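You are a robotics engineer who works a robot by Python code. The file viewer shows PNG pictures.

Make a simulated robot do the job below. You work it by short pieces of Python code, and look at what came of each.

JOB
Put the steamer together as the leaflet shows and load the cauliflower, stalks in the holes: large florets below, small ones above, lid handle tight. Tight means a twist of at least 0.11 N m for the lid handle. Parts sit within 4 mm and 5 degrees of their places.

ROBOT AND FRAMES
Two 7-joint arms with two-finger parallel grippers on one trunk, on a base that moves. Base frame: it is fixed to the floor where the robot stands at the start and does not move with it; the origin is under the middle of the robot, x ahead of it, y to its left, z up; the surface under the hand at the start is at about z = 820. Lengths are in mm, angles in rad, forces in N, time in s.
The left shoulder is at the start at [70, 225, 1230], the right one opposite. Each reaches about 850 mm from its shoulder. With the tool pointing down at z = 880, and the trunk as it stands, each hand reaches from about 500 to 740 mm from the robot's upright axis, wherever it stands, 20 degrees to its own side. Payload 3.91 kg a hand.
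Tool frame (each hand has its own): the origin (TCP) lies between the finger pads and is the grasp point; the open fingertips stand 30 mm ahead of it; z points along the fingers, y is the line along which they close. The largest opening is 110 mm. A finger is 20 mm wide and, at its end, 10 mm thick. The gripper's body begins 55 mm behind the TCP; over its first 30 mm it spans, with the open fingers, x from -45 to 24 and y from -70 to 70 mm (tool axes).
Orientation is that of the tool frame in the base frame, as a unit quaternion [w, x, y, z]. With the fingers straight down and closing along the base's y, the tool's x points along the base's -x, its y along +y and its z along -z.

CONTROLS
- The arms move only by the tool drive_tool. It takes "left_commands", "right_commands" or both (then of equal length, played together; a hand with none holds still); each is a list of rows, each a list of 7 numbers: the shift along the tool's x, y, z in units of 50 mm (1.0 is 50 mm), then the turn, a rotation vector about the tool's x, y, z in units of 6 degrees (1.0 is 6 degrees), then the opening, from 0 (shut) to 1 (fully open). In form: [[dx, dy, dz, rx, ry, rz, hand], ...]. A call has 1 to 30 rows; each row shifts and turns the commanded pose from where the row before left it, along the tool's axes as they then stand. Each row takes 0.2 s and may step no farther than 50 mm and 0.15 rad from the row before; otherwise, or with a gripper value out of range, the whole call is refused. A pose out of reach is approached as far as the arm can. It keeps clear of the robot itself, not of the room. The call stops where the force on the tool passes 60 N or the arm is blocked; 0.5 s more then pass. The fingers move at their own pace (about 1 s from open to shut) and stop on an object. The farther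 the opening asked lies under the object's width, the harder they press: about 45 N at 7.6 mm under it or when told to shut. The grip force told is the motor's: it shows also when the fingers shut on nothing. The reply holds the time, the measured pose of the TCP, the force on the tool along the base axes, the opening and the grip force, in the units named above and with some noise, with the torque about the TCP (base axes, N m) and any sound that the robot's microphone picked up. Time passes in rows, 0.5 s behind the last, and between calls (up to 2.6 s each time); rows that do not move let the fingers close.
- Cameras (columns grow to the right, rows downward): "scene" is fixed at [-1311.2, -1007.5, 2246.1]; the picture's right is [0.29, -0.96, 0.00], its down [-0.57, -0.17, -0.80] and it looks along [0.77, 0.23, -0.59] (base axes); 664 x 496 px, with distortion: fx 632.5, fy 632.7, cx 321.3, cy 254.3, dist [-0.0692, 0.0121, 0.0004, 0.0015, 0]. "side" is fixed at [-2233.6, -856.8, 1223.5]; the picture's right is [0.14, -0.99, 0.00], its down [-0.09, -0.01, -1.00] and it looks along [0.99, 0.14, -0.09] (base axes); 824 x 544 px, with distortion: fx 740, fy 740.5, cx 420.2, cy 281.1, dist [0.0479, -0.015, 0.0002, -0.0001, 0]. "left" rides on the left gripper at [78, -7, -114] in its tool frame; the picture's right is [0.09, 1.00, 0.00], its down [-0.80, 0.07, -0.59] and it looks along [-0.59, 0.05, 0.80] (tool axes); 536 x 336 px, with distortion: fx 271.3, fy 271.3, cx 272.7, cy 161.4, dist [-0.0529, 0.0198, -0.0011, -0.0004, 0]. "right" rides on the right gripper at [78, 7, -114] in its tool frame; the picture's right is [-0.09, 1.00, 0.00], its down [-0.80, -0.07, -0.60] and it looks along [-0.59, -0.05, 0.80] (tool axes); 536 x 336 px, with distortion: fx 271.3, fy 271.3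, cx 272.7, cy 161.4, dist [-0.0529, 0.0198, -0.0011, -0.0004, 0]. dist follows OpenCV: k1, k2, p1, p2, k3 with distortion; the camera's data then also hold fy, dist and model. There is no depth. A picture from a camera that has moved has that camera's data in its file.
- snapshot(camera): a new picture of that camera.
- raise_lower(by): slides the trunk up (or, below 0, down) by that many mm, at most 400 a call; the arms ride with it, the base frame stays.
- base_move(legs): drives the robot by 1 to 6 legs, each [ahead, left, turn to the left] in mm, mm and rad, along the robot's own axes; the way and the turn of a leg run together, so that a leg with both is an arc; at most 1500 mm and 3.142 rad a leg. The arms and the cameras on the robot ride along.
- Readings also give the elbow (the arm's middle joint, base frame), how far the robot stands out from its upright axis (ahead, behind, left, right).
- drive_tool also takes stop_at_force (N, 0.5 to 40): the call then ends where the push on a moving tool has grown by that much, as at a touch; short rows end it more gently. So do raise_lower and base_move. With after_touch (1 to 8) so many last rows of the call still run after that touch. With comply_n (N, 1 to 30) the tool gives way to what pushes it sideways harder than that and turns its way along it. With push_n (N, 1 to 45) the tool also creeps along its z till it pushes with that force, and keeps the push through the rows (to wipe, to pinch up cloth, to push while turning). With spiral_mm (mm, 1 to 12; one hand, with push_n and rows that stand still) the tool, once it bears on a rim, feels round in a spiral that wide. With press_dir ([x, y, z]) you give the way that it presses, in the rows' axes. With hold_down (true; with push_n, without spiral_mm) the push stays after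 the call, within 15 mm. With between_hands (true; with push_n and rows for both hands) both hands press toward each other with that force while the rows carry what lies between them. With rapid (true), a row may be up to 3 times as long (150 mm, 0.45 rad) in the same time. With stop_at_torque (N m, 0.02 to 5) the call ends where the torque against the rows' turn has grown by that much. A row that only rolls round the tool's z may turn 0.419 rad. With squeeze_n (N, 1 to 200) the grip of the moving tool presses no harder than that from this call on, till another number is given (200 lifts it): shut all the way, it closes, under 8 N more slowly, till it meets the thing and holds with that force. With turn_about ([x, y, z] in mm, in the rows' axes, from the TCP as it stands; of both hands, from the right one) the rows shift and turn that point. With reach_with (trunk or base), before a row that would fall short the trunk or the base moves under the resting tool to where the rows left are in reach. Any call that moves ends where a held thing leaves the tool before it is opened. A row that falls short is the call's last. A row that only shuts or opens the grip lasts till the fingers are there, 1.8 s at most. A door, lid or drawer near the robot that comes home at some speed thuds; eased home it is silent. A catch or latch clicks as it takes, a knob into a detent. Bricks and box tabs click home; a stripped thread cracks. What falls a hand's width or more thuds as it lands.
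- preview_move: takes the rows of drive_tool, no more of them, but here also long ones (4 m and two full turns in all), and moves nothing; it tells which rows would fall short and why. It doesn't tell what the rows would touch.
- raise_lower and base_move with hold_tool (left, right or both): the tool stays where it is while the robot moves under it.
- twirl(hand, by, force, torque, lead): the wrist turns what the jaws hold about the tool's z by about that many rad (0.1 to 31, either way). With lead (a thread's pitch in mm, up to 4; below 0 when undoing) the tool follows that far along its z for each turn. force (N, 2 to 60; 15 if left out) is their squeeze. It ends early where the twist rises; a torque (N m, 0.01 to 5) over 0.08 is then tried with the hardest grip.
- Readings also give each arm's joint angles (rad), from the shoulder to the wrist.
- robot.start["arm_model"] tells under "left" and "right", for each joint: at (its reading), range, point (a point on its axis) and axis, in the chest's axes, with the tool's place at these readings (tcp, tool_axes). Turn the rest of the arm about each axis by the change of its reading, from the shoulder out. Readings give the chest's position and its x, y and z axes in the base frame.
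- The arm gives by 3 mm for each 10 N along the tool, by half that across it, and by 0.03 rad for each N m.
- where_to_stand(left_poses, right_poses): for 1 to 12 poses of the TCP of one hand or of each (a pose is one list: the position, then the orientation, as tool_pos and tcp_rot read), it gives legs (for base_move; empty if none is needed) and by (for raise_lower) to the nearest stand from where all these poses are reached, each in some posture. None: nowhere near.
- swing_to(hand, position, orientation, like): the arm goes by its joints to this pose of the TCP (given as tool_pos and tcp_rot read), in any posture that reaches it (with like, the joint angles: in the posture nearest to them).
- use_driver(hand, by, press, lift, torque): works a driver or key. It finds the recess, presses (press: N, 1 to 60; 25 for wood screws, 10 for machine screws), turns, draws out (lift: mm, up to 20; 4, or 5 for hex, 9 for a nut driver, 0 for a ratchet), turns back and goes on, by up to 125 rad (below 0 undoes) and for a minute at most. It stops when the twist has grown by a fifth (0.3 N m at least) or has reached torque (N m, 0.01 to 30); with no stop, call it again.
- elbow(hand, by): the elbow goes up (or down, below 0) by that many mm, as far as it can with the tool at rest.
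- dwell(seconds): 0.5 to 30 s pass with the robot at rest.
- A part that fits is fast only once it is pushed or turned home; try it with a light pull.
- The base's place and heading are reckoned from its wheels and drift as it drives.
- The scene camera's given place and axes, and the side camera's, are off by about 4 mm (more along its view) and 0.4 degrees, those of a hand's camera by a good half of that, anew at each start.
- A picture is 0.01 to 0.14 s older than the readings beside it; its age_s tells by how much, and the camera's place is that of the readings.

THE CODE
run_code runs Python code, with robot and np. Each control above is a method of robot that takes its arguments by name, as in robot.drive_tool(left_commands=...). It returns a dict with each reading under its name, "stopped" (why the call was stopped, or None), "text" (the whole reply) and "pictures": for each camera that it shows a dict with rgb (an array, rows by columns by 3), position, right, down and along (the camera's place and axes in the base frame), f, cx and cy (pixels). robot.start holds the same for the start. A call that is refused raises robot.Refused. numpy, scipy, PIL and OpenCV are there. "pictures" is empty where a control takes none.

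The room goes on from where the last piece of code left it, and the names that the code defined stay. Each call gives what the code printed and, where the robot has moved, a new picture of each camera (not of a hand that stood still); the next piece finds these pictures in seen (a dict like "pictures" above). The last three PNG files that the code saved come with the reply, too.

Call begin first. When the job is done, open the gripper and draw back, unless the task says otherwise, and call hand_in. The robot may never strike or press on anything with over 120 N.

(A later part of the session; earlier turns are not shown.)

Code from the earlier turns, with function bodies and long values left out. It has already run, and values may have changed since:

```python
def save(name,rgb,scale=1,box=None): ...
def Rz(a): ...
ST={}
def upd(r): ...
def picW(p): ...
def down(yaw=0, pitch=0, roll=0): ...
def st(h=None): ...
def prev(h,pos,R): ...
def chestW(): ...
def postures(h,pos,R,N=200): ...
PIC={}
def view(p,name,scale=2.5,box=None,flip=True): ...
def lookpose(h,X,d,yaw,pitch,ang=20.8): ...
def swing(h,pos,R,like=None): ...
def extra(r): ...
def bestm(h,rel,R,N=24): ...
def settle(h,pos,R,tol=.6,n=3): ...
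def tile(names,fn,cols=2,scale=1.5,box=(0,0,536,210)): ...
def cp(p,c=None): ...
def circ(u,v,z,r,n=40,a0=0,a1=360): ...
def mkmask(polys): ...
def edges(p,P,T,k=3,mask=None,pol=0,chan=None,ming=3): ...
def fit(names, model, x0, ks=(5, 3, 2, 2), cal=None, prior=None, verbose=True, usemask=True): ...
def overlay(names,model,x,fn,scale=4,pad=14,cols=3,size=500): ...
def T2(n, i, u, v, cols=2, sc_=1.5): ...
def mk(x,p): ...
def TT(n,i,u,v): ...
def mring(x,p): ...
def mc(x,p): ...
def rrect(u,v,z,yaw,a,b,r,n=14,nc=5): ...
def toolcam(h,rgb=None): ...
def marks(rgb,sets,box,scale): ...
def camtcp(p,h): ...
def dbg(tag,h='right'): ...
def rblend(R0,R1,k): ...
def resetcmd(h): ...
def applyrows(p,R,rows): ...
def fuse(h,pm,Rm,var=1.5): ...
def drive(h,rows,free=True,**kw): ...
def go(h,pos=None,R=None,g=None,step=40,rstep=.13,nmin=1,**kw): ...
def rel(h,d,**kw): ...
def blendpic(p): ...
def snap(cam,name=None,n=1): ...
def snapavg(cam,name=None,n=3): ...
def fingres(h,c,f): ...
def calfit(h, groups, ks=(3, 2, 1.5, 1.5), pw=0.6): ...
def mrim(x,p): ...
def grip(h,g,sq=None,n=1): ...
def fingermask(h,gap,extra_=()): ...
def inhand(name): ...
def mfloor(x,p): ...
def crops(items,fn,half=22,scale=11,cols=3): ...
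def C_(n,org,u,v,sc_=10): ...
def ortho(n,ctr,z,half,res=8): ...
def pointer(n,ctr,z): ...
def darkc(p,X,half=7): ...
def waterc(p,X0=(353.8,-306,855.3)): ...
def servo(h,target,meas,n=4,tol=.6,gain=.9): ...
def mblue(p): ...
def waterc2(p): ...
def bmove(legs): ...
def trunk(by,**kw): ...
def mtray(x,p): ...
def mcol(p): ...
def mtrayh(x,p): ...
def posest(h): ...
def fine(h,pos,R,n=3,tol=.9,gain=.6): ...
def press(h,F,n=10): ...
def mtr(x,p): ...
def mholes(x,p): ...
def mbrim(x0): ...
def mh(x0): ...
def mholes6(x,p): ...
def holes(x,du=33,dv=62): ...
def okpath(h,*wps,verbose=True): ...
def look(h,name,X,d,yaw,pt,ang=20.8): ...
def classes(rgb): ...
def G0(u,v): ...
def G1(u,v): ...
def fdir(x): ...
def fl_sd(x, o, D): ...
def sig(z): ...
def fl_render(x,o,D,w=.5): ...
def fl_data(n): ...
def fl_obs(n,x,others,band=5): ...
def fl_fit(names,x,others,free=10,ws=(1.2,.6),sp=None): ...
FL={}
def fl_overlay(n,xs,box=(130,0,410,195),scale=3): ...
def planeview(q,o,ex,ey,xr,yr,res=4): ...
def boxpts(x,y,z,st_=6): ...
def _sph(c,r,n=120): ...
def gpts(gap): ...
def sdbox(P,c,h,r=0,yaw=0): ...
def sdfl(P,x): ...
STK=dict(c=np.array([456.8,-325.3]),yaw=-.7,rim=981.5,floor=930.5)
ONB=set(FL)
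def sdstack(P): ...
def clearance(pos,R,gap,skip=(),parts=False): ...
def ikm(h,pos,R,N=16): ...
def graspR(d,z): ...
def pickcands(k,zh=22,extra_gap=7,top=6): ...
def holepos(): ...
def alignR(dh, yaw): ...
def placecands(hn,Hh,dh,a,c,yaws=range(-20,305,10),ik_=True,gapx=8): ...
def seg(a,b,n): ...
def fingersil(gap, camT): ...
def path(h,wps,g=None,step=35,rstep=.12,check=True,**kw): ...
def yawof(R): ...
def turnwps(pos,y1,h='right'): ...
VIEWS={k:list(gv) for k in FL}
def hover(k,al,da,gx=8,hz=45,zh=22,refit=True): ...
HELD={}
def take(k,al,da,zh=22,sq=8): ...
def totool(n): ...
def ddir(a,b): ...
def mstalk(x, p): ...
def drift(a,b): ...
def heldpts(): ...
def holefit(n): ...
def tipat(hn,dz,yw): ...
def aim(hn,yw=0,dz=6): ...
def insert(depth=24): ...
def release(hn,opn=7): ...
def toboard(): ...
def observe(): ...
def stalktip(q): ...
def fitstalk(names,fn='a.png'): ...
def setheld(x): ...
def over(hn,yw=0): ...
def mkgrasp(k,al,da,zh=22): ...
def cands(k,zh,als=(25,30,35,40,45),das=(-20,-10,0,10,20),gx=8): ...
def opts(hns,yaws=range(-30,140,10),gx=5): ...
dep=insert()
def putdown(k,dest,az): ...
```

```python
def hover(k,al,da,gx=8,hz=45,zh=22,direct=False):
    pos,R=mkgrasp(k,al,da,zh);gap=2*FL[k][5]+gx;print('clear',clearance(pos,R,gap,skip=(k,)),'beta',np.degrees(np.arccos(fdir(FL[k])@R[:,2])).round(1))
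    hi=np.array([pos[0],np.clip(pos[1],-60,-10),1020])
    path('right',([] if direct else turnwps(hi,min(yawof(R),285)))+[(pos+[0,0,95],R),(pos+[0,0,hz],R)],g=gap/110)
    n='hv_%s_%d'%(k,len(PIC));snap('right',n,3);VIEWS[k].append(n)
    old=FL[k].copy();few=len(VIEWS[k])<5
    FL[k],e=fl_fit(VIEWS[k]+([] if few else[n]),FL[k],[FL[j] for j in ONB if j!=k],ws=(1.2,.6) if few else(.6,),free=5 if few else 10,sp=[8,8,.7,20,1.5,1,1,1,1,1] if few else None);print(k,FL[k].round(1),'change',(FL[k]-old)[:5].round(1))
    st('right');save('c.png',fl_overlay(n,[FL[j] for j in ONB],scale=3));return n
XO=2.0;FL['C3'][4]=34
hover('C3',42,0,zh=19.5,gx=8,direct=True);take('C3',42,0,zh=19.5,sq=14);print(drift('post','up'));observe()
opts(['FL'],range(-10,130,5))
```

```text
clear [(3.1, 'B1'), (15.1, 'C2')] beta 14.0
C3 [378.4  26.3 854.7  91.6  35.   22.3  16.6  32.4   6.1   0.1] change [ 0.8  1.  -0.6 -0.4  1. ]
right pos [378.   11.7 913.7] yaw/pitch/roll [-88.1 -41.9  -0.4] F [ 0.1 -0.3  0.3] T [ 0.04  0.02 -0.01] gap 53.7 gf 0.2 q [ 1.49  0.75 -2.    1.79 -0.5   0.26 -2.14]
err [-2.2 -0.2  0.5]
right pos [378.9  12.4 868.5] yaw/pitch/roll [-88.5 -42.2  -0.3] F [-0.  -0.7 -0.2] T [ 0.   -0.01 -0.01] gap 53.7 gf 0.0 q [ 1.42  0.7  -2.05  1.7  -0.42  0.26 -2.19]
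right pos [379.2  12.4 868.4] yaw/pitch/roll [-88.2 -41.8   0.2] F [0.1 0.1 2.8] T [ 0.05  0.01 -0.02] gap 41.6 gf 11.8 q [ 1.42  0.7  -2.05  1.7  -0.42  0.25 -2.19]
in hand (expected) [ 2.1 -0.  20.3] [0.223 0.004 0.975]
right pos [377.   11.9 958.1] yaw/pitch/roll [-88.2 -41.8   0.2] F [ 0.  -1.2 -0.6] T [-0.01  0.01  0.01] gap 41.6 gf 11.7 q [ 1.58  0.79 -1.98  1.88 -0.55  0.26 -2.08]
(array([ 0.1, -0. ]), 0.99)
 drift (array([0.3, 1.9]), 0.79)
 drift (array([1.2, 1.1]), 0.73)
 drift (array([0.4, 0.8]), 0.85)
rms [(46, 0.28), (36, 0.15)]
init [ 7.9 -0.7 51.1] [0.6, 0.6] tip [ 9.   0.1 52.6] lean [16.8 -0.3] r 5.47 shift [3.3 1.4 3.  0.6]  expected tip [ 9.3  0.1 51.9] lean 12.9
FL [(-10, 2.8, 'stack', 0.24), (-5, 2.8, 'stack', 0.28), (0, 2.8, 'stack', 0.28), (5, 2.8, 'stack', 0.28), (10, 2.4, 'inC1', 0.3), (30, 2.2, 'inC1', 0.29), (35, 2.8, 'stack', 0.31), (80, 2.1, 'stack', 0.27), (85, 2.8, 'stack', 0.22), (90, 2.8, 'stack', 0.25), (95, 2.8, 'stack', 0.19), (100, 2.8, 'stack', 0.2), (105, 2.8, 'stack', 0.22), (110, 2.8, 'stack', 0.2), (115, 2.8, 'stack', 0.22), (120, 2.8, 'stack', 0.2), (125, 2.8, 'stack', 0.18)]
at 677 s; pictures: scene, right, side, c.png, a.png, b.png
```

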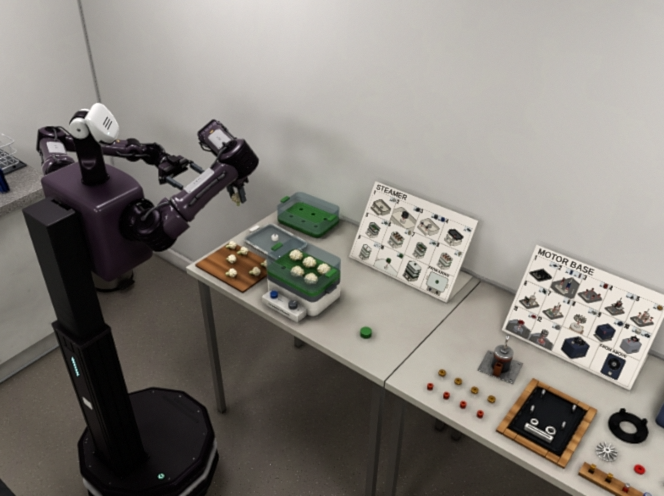

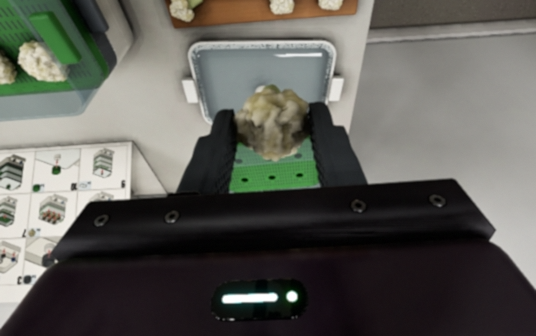

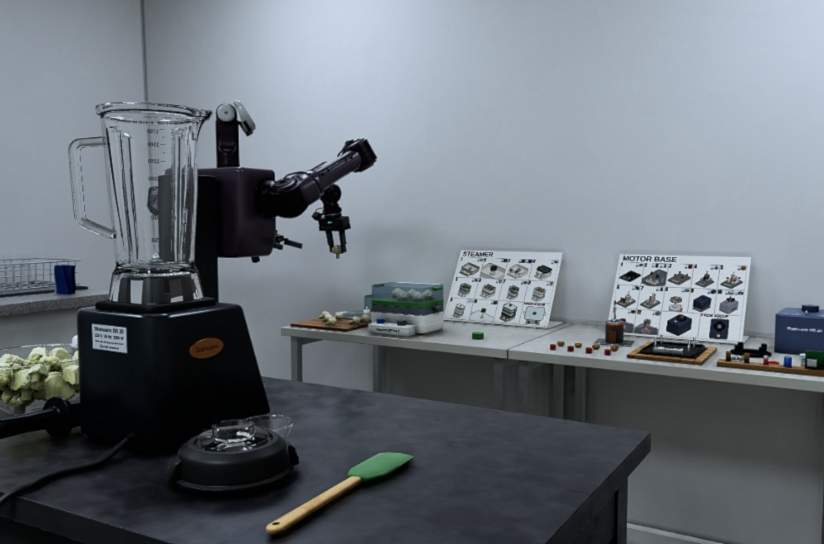

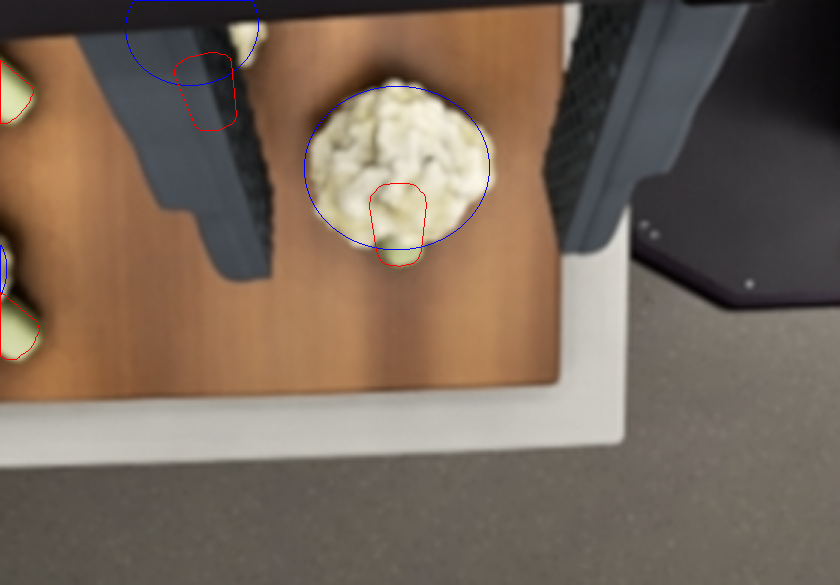

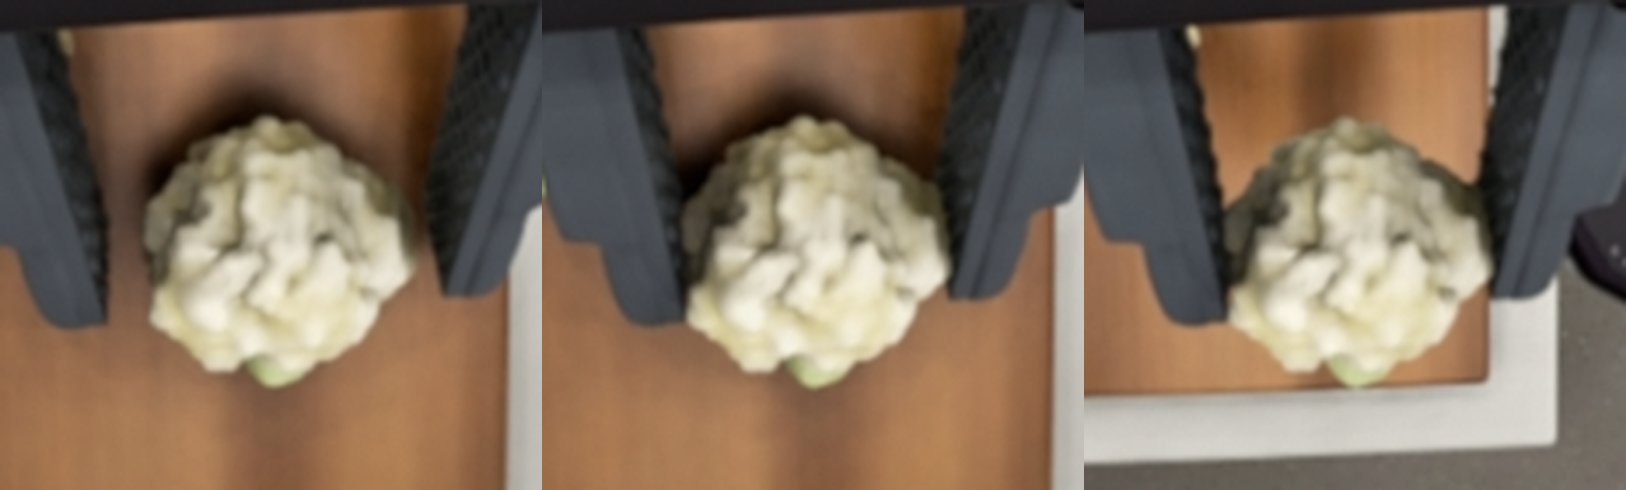

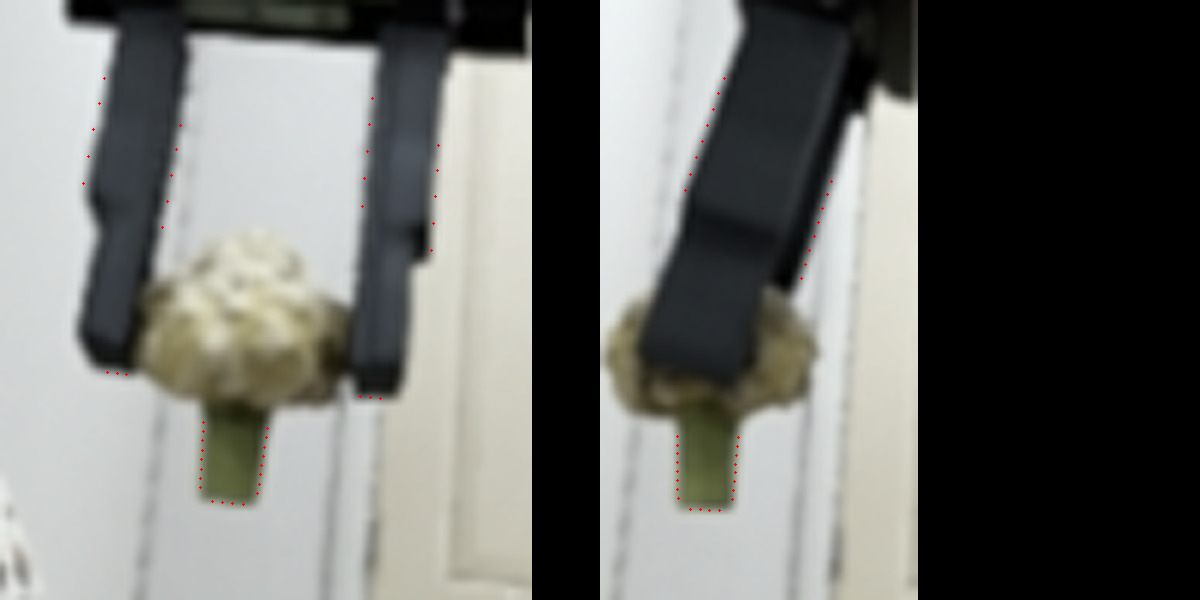

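```python
def heldpts(): return np.r_[_sph(HELD['H'],HELD['shape'][0]+2,40),_sph(HELD['T'],6.5,20)]
STK['c']=np.array([455.4,-327.0])
over('FL',0);print(holefit('ov'));aim('FL',0,dz=17)
overlay(['aim'],lambda x,p:[(*circ(*holepos()['FL'],7.8,20),{})],None,'b.png',size=600,pad=30)
```

```text
obr->ov [-0.1 -0.2] 0.97
rms [(20, 0.24)]
[ 456.438 -326.232]
clear at seat [(2.1, 'stack'), (26.8, 'stack')]
rms [(15, 0.31)]
 basket [ 455.1 -327. ] tip [ 423.6 -264.8  948. ] err [-0.8  0.2] drift (array([-0.2, -0.1]), 0.96)
at 683 s; pictures: scene, right, side, b.png
```

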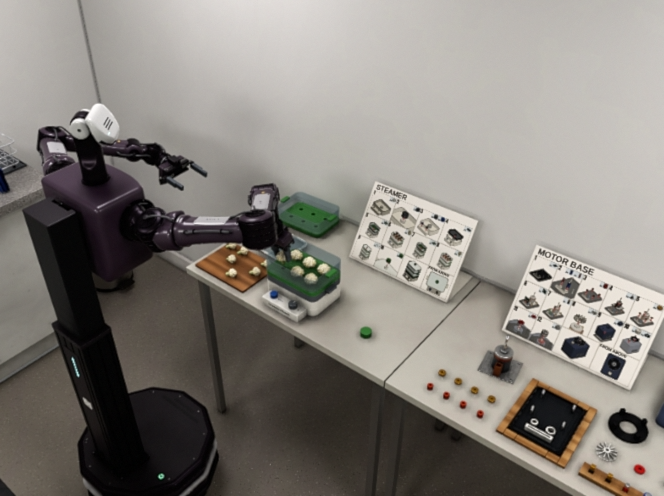

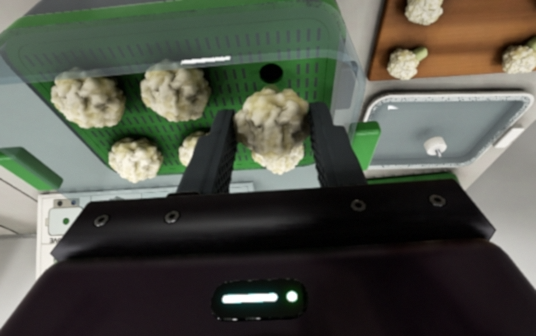

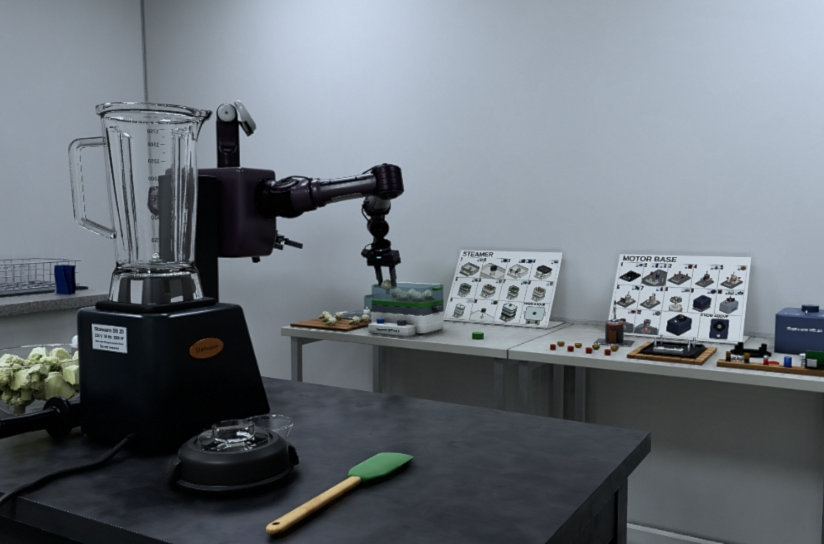

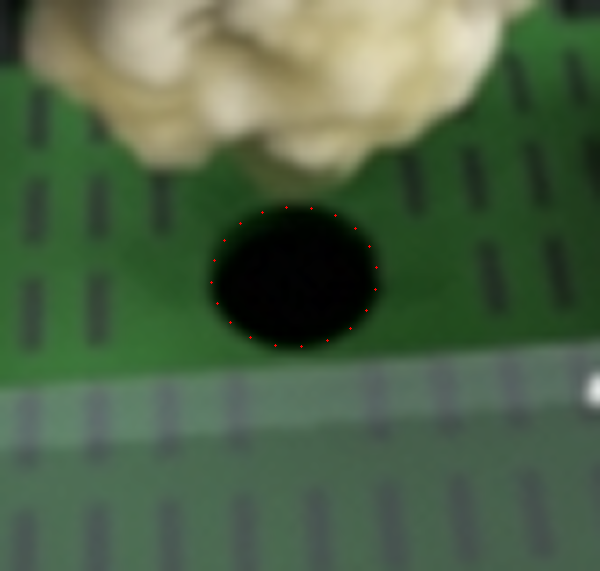

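```python
rel('right',(-.4,0,-11),step=3,stop_at_force=3);dep=insert()
if dep>15:
    release('FL',5);grip('right',1.0)
    look('right','L0',(457,-327,945),290,10,-5)
    look('right','L1',(457,-327,945),270,90,0)
    look('right','L2',(457,-327,940),250,0,38)
    tile([n for n in['L0','L1','L2'] if n in PIC],'b.png',scale=2.4,box=(110,0,440,200))
```

```text
>> stopped in row 23 (right hand): the force on the tool changed by as much as was asked; the commanded pose now lies on the row's line, as far along as the tool got
right pos [ 417.6 -265.8  965.6] yaw/pitch/roll [-0.  16.9  0.3] F [ 0.6 -0.3  0. ] T [-0.04 -0.03 -0.04] gap 41.6 gf 11.5 q [ 1.89  1.15 -2.14  1.96 -1.04 -0.18  2.31]
tip depth 17.9 drift (array([-0.1, -0.1]), 0.92)
after release drift (array([1.1, 0.3]), 0.97)
right pos [ 417.7 -266.2  965.3] yaw/pitch/roll [-0.  16.9  0.3] F [ 0.2 -0.9 -0.1] T [ 0.    0.   -0.03] gap 47.0 gf 0.1 q [ 1.89  1.15 -2.14  1.96 -1.04 -0.18  2.3 ]
at 703 s; pictures: scene, right, side, a.png, b.png
```

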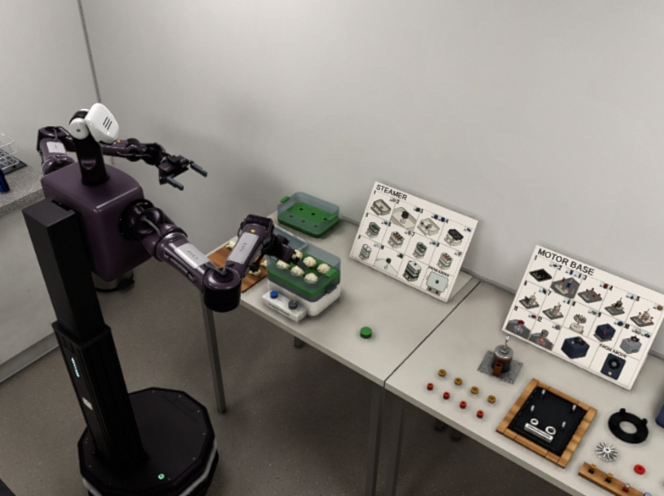

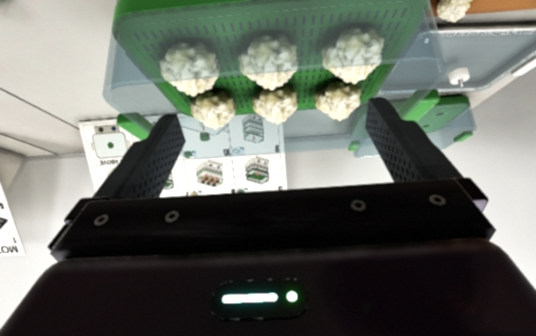

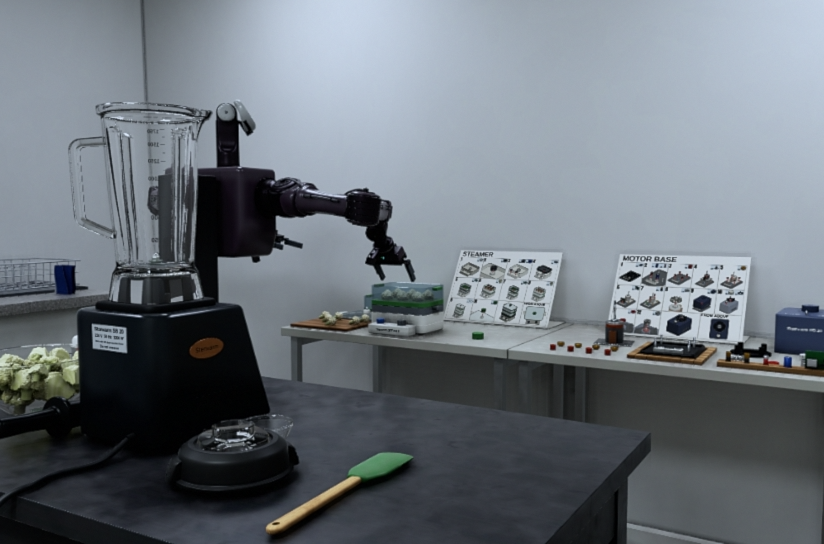

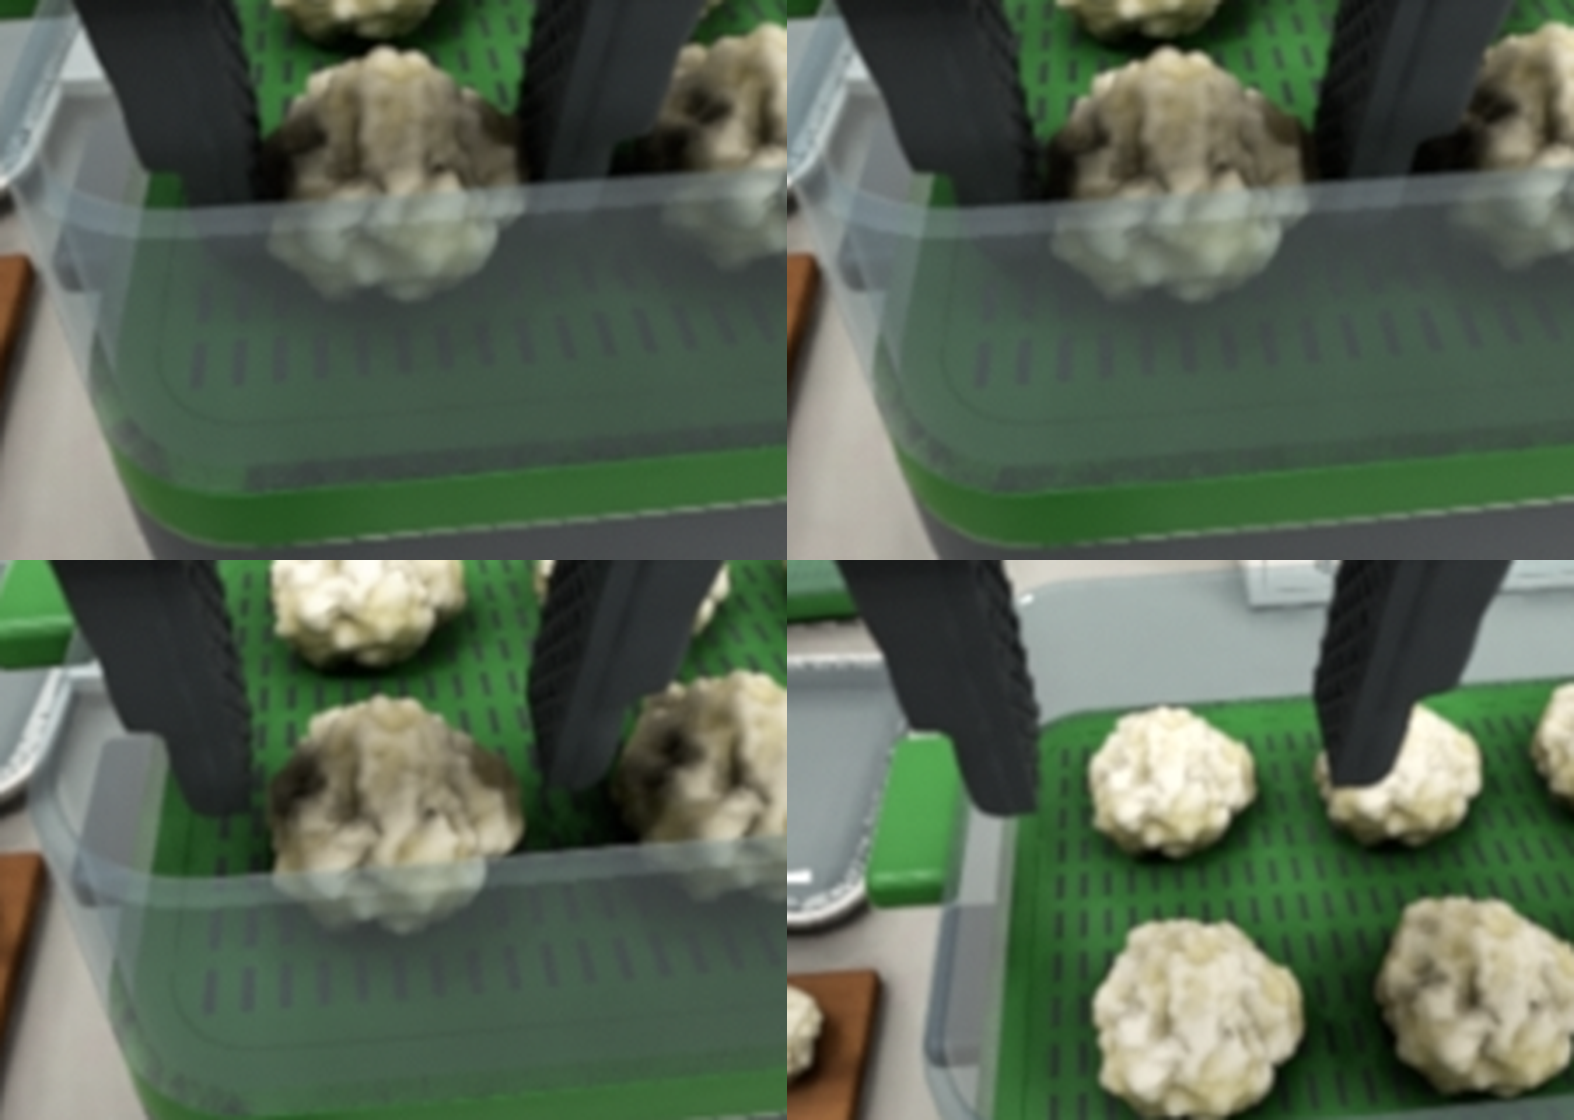

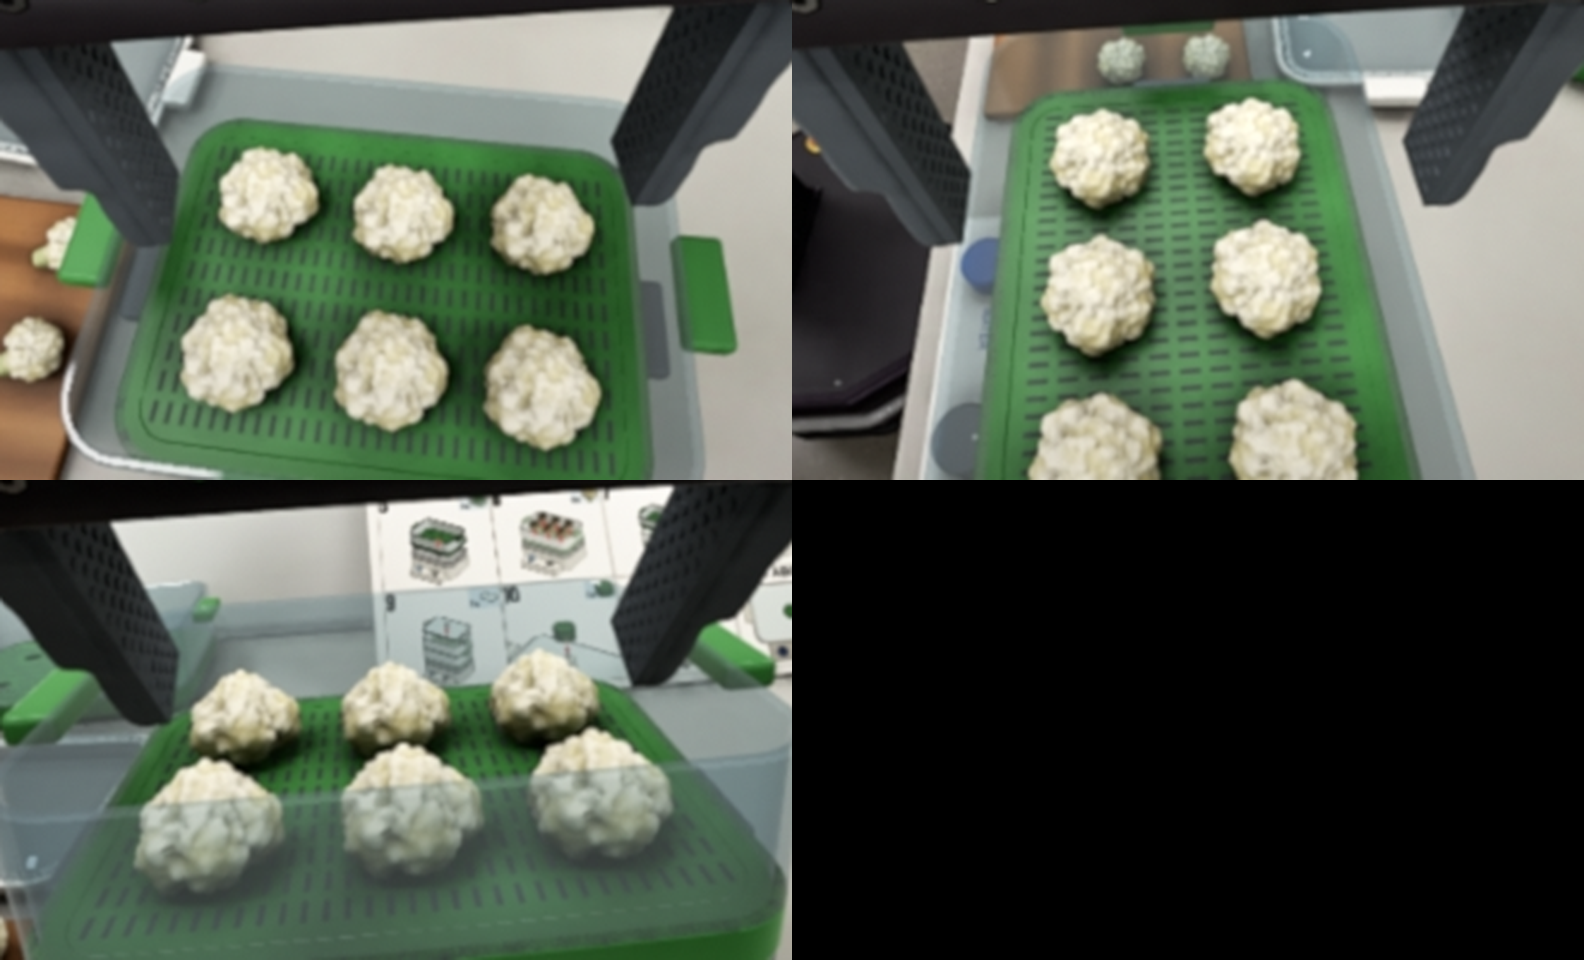

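```python
go('right',(440,-300,1075),down(0,10));toboard()
XO=1.0;HELD['win']=13
hover('B3',0,0,zh=20,gx=9);take('B3',0,0,zh=20,sq=14);print(drift('post','up'))
putdown('B3',(428,52),92)
```

```text
clear [(7.3, 'board'), (19.9, 'stack')] beta 60.5
B3 [ 427.  -129.2  849.1  114.1   29.7   16.2   12.7   28.3    6.     0.1] change [ 0.1  0.2 -0.2  0.6  0.2]
right pos [ 429.2 -130.5  915.9] yaw/pitch/roll [-66.6  -0.1  -0.2] F [-0.6 -0.2 -0.9] T [ 0.03  0.01 -0.02] gap 40.9 gf 0.1 q [ 1.81  0.53 -2.23  1.66 -1.02  0.16 -2.46]
err [ 0.6 -0.3  0.9]
right pos [ 427.9 -128.5  869.2] yaw/pitch/roll [-66.1   0.    0.2] F [-0.1  0.6  0.5] T [-0.03 -0.03  0.  ] gap 40.9 gf 0.1 q [ 1.71  0.5  -2.26  1.59 -0.94  0.11 -2.49]
right pos [ 428.2 -128.4  867.8] yaw/pitch/roll [-66.1   0.1  -0.1] F [0.5 1.2 1.8] T [ 0.02 -0.01 -0.02] gap 30.5 gf 12.1 q [ 1.71  0.49 -2.26  1.58 -0.95  0.11 -2.49]
in hand (expected) [-0.3 -0.  18.9] [ 0.868 -0.004  0.496]
right pos [ 427.5 -131.   960.7] yaw/pitch/roll [-66.1  -0.   -0.2] F [ 0.9 -1.1  0.4] T [-0.02 -0.02 -0.02] gap 30.5 gf 12.1 q [ 1.9   0.57 -2.19  1.71 -1.1   0.21 -2.46]
(array([0.1, 0.1]), 0.97)
clear [(6.0, 'board'), (55.0, 'A0')]
drift (array([ 0.4, -0.4]), 0.93)
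  >> stopped in row 17 (right hand): the force on the tool changed by as much as was asked; the commanded pose now lies on the row's line, as far along as the tool got
head at [428.1  50.8 850.7] was z 849.1
at 733 s; pictures: scene, right, side, c.png, a.png, b.png
```

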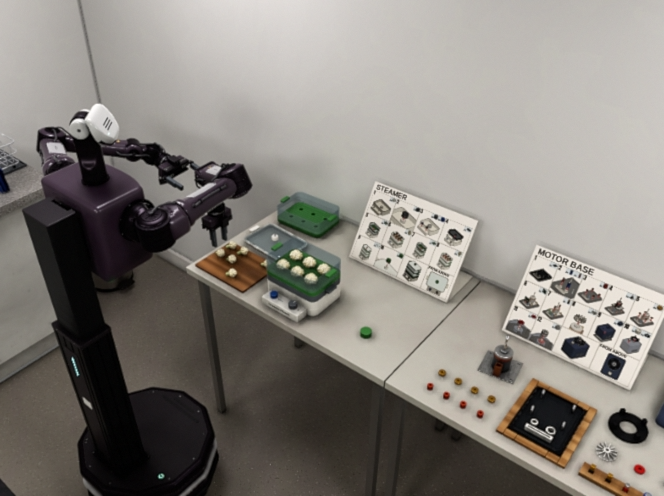

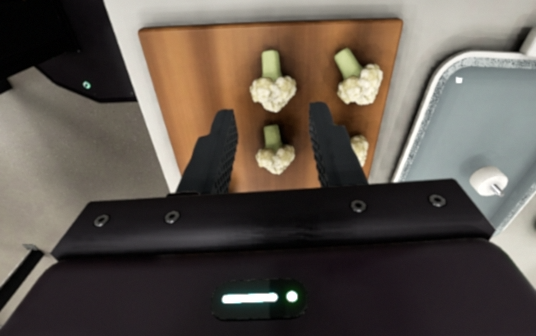

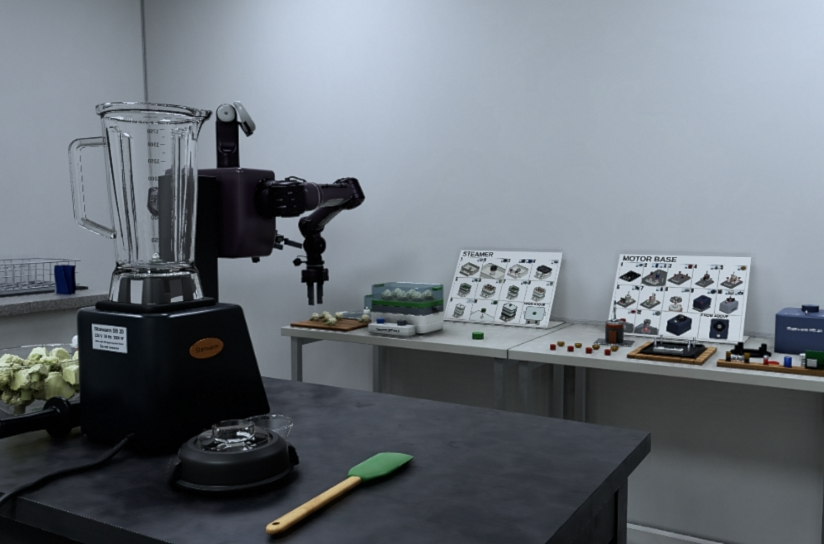

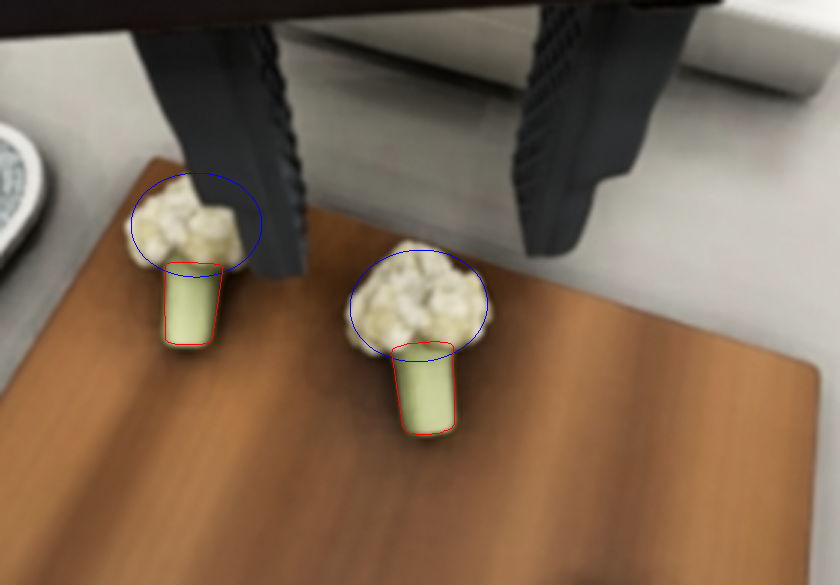

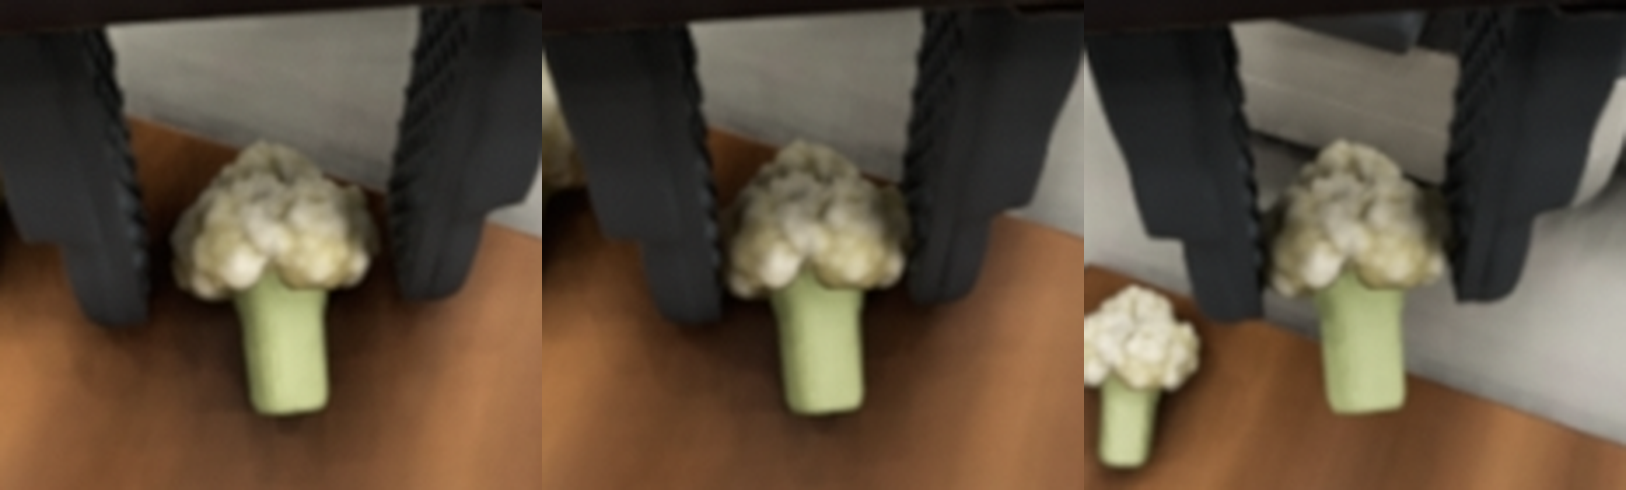

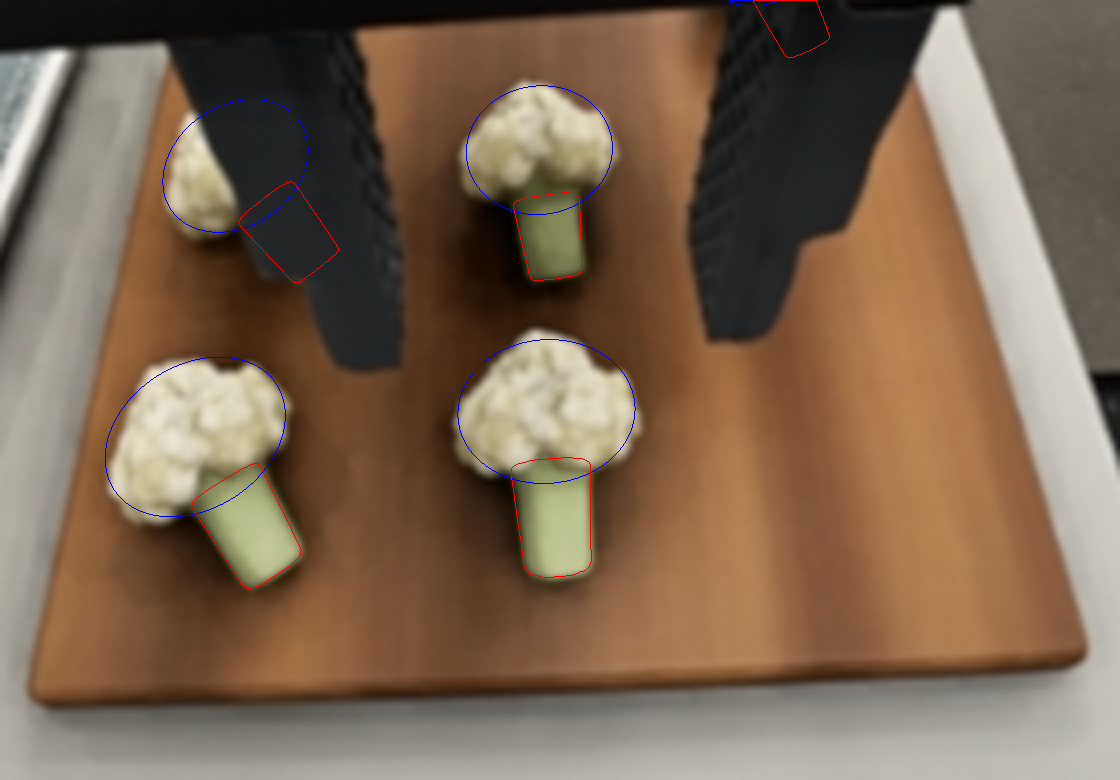

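```python
import inspect
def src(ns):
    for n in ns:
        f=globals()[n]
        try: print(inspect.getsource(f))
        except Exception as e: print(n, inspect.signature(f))
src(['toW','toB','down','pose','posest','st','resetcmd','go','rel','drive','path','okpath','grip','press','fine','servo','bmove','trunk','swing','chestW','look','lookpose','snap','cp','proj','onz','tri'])
```

```text
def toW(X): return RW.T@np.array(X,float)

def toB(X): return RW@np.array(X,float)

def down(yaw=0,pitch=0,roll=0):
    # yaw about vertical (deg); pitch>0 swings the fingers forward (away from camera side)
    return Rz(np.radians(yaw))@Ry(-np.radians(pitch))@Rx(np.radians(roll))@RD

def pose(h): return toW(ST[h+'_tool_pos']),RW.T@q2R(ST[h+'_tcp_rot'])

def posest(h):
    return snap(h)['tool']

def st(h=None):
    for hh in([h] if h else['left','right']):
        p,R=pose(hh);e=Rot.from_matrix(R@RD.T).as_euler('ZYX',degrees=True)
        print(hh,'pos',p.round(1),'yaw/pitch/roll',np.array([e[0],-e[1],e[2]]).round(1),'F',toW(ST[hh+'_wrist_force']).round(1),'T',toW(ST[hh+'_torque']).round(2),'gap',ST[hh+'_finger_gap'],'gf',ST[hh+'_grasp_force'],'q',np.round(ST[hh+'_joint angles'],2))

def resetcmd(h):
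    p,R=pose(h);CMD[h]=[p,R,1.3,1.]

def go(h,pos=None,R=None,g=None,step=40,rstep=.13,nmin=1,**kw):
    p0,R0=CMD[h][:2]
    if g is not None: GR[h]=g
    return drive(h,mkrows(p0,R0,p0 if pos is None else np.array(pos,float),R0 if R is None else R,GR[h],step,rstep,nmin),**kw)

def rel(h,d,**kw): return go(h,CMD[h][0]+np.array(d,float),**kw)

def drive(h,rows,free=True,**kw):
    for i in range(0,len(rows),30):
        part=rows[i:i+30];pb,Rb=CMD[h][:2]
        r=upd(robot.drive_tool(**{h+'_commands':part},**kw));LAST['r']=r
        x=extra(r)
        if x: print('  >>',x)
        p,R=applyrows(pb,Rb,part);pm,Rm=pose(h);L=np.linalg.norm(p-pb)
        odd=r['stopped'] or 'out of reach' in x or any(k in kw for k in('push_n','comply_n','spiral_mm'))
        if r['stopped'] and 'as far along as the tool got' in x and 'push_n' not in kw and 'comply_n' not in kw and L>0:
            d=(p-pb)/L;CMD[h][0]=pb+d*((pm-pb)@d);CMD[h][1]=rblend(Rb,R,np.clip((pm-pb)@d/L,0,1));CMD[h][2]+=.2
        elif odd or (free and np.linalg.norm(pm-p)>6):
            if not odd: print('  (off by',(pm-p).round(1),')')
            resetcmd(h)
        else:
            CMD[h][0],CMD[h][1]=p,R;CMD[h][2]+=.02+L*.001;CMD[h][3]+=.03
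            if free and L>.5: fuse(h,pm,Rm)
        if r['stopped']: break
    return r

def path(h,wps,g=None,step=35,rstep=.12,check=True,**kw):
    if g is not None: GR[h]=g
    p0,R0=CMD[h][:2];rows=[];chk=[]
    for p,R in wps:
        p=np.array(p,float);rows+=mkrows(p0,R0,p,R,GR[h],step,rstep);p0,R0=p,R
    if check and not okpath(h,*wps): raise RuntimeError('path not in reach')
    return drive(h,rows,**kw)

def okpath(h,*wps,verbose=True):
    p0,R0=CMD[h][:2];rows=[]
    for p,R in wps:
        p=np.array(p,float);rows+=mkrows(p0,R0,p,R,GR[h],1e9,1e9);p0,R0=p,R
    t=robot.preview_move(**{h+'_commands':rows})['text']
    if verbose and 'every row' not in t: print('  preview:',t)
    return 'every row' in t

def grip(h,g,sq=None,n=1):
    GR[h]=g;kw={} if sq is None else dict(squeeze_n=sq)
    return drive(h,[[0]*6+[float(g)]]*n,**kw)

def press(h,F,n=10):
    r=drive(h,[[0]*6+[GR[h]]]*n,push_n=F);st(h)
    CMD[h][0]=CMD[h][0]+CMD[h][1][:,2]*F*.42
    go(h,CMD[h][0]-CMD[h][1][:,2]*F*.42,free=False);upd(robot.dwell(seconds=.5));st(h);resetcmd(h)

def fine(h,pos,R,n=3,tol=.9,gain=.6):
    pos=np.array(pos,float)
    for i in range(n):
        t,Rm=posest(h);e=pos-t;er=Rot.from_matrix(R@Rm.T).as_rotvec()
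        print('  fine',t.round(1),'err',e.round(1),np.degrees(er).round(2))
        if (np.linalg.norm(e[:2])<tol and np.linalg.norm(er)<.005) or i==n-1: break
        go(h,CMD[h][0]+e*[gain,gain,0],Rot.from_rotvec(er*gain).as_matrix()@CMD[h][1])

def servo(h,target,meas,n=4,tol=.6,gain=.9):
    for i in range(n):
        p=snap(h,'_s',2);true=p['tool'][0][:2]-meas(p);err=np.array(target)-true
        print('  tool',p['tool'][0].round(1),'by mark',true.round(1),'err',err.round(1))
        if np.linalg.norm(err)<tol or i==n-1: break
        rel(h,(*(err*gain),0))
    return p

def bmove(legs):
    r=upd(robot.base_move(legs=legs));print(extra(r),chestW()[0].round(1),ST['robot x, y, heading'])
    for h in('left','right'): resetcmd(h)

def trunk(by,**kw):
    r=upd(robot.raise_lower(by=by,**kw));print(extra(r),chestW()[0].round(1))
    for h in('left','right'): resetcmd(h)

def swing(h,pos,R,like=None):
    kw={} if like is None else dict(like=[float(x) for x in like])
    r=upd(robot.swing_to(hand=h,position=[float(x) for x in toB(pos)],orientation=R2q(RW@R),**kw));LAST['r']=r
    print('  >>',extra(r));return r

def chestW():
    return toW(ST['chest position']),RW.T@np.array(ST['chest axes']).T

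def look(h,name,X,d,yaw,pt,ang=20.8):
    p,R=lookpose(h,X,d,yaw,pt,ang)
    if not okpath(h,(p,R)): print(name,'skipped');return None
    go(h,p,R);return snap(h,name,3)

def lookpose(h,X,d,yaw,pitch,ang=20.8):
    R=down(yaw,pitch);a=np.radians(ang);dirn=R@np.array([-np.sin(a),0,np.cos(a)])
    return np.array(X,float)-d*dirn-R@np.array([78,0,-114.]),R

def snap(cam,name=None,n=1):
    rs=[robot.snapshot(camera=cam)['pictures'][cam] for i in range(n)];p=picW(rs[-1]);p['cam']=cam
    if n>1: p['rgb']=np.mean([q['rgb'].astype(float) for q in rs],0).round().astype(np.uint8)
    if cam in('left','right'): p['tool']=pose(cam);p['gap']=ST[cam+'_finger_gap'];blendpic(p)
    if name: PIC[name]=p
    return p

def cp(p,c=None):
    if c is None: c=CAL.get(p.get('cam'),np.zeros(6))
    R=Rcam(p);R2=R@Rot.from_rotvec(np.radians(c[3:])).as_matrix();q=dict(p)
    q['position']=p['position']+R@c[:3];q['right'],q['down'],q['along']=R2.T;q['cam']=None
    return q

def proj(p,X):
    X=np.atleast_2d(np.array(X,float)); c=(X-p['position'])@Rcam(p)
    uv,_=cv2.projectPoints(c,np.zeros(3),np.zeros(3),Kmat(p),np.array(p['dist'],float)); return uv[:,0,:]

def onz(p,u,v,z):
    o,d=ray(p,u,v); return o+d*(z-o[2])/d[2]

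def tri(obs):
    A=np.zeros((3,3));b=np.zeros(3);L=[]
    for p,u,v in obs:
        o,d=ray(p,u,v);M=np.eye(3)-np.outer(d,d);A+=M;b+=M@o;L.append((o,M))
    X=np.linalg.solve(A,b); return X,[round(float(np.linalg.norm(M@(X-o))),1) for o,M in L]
at 733 s; pictures: none, as the robot has not moved
```

```python
snap('scene','sc');snap('left','l');snap('right','r')
save('a.png',PIC['sc']['rgb'],2);view(PIC['l'],'b.png',2);view(PIC['r'],'c.png',2)
st()
for k in ['A3','C2']:
    print(k,clearance(*mkgrasp(k,0,0,20),2*FL[k][5]+9,skip=(k,)), yawof(mkgrasp(k,0,0,20)[1]))
    cands(k,21)
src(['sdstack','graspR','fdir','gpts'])
```

```text
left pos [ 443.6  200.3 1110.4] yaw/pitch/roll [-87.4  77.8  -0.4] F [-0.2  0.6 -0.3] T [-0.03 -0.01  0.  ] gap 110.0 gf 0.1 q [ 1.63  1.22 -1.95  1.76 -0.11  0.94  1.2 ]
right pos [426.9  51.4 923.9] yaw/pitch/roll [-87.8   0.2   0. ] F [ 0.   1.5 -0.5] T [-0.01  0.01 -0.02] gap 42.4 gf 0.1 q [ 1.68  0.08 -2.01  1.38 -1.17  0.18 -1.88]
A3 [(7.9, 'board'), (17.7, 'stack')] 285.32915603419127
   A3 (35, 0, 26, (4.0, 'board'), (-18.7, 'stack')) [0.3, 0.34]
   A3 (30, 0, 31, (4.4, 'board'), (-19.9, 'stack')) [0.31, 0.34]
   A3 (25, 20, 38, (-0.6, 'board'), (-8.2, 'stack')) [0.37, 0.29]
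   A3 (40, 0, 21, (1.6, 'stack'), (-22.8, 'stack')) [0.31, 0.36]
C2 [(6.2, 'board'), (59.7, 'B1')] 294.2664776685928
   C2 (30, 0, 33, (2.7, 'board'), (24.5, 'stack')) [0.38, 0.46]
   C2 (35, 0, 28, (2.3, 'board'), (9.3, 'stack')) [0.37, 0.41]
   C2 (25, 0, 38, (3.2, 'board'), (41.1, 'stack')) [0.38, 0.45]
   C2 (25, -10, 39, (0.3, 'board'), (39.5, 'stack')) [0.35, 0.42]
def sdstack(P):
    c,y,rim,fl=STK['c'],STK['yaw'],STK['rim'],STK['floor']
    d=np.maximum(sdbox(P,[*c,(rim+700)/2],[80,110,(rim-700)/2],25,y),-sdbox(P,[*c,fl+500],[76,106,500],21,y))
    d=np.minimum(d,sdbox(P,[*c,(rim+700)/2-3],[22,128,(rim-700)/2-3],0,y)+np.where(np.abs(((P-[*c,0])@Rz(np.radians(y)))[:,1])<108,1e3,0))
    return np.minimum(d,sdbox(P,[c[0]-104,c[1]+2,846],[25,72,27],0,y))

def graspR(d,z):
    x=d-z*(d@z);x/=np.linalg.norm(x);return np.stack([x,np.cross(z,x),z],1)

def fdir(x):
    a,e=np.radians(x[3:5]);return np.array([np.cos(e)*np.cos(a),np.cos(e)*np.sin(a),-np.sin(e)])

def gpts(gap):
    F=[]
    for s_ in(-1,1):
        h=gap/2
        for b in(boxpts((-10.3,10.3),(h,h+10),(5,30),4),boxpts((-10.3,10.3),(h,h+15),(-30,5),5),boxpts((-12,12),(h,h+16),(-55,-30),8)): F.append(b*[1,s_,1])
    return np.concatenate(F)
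at 733 s; pictures: a.png, b.png, c.png
```

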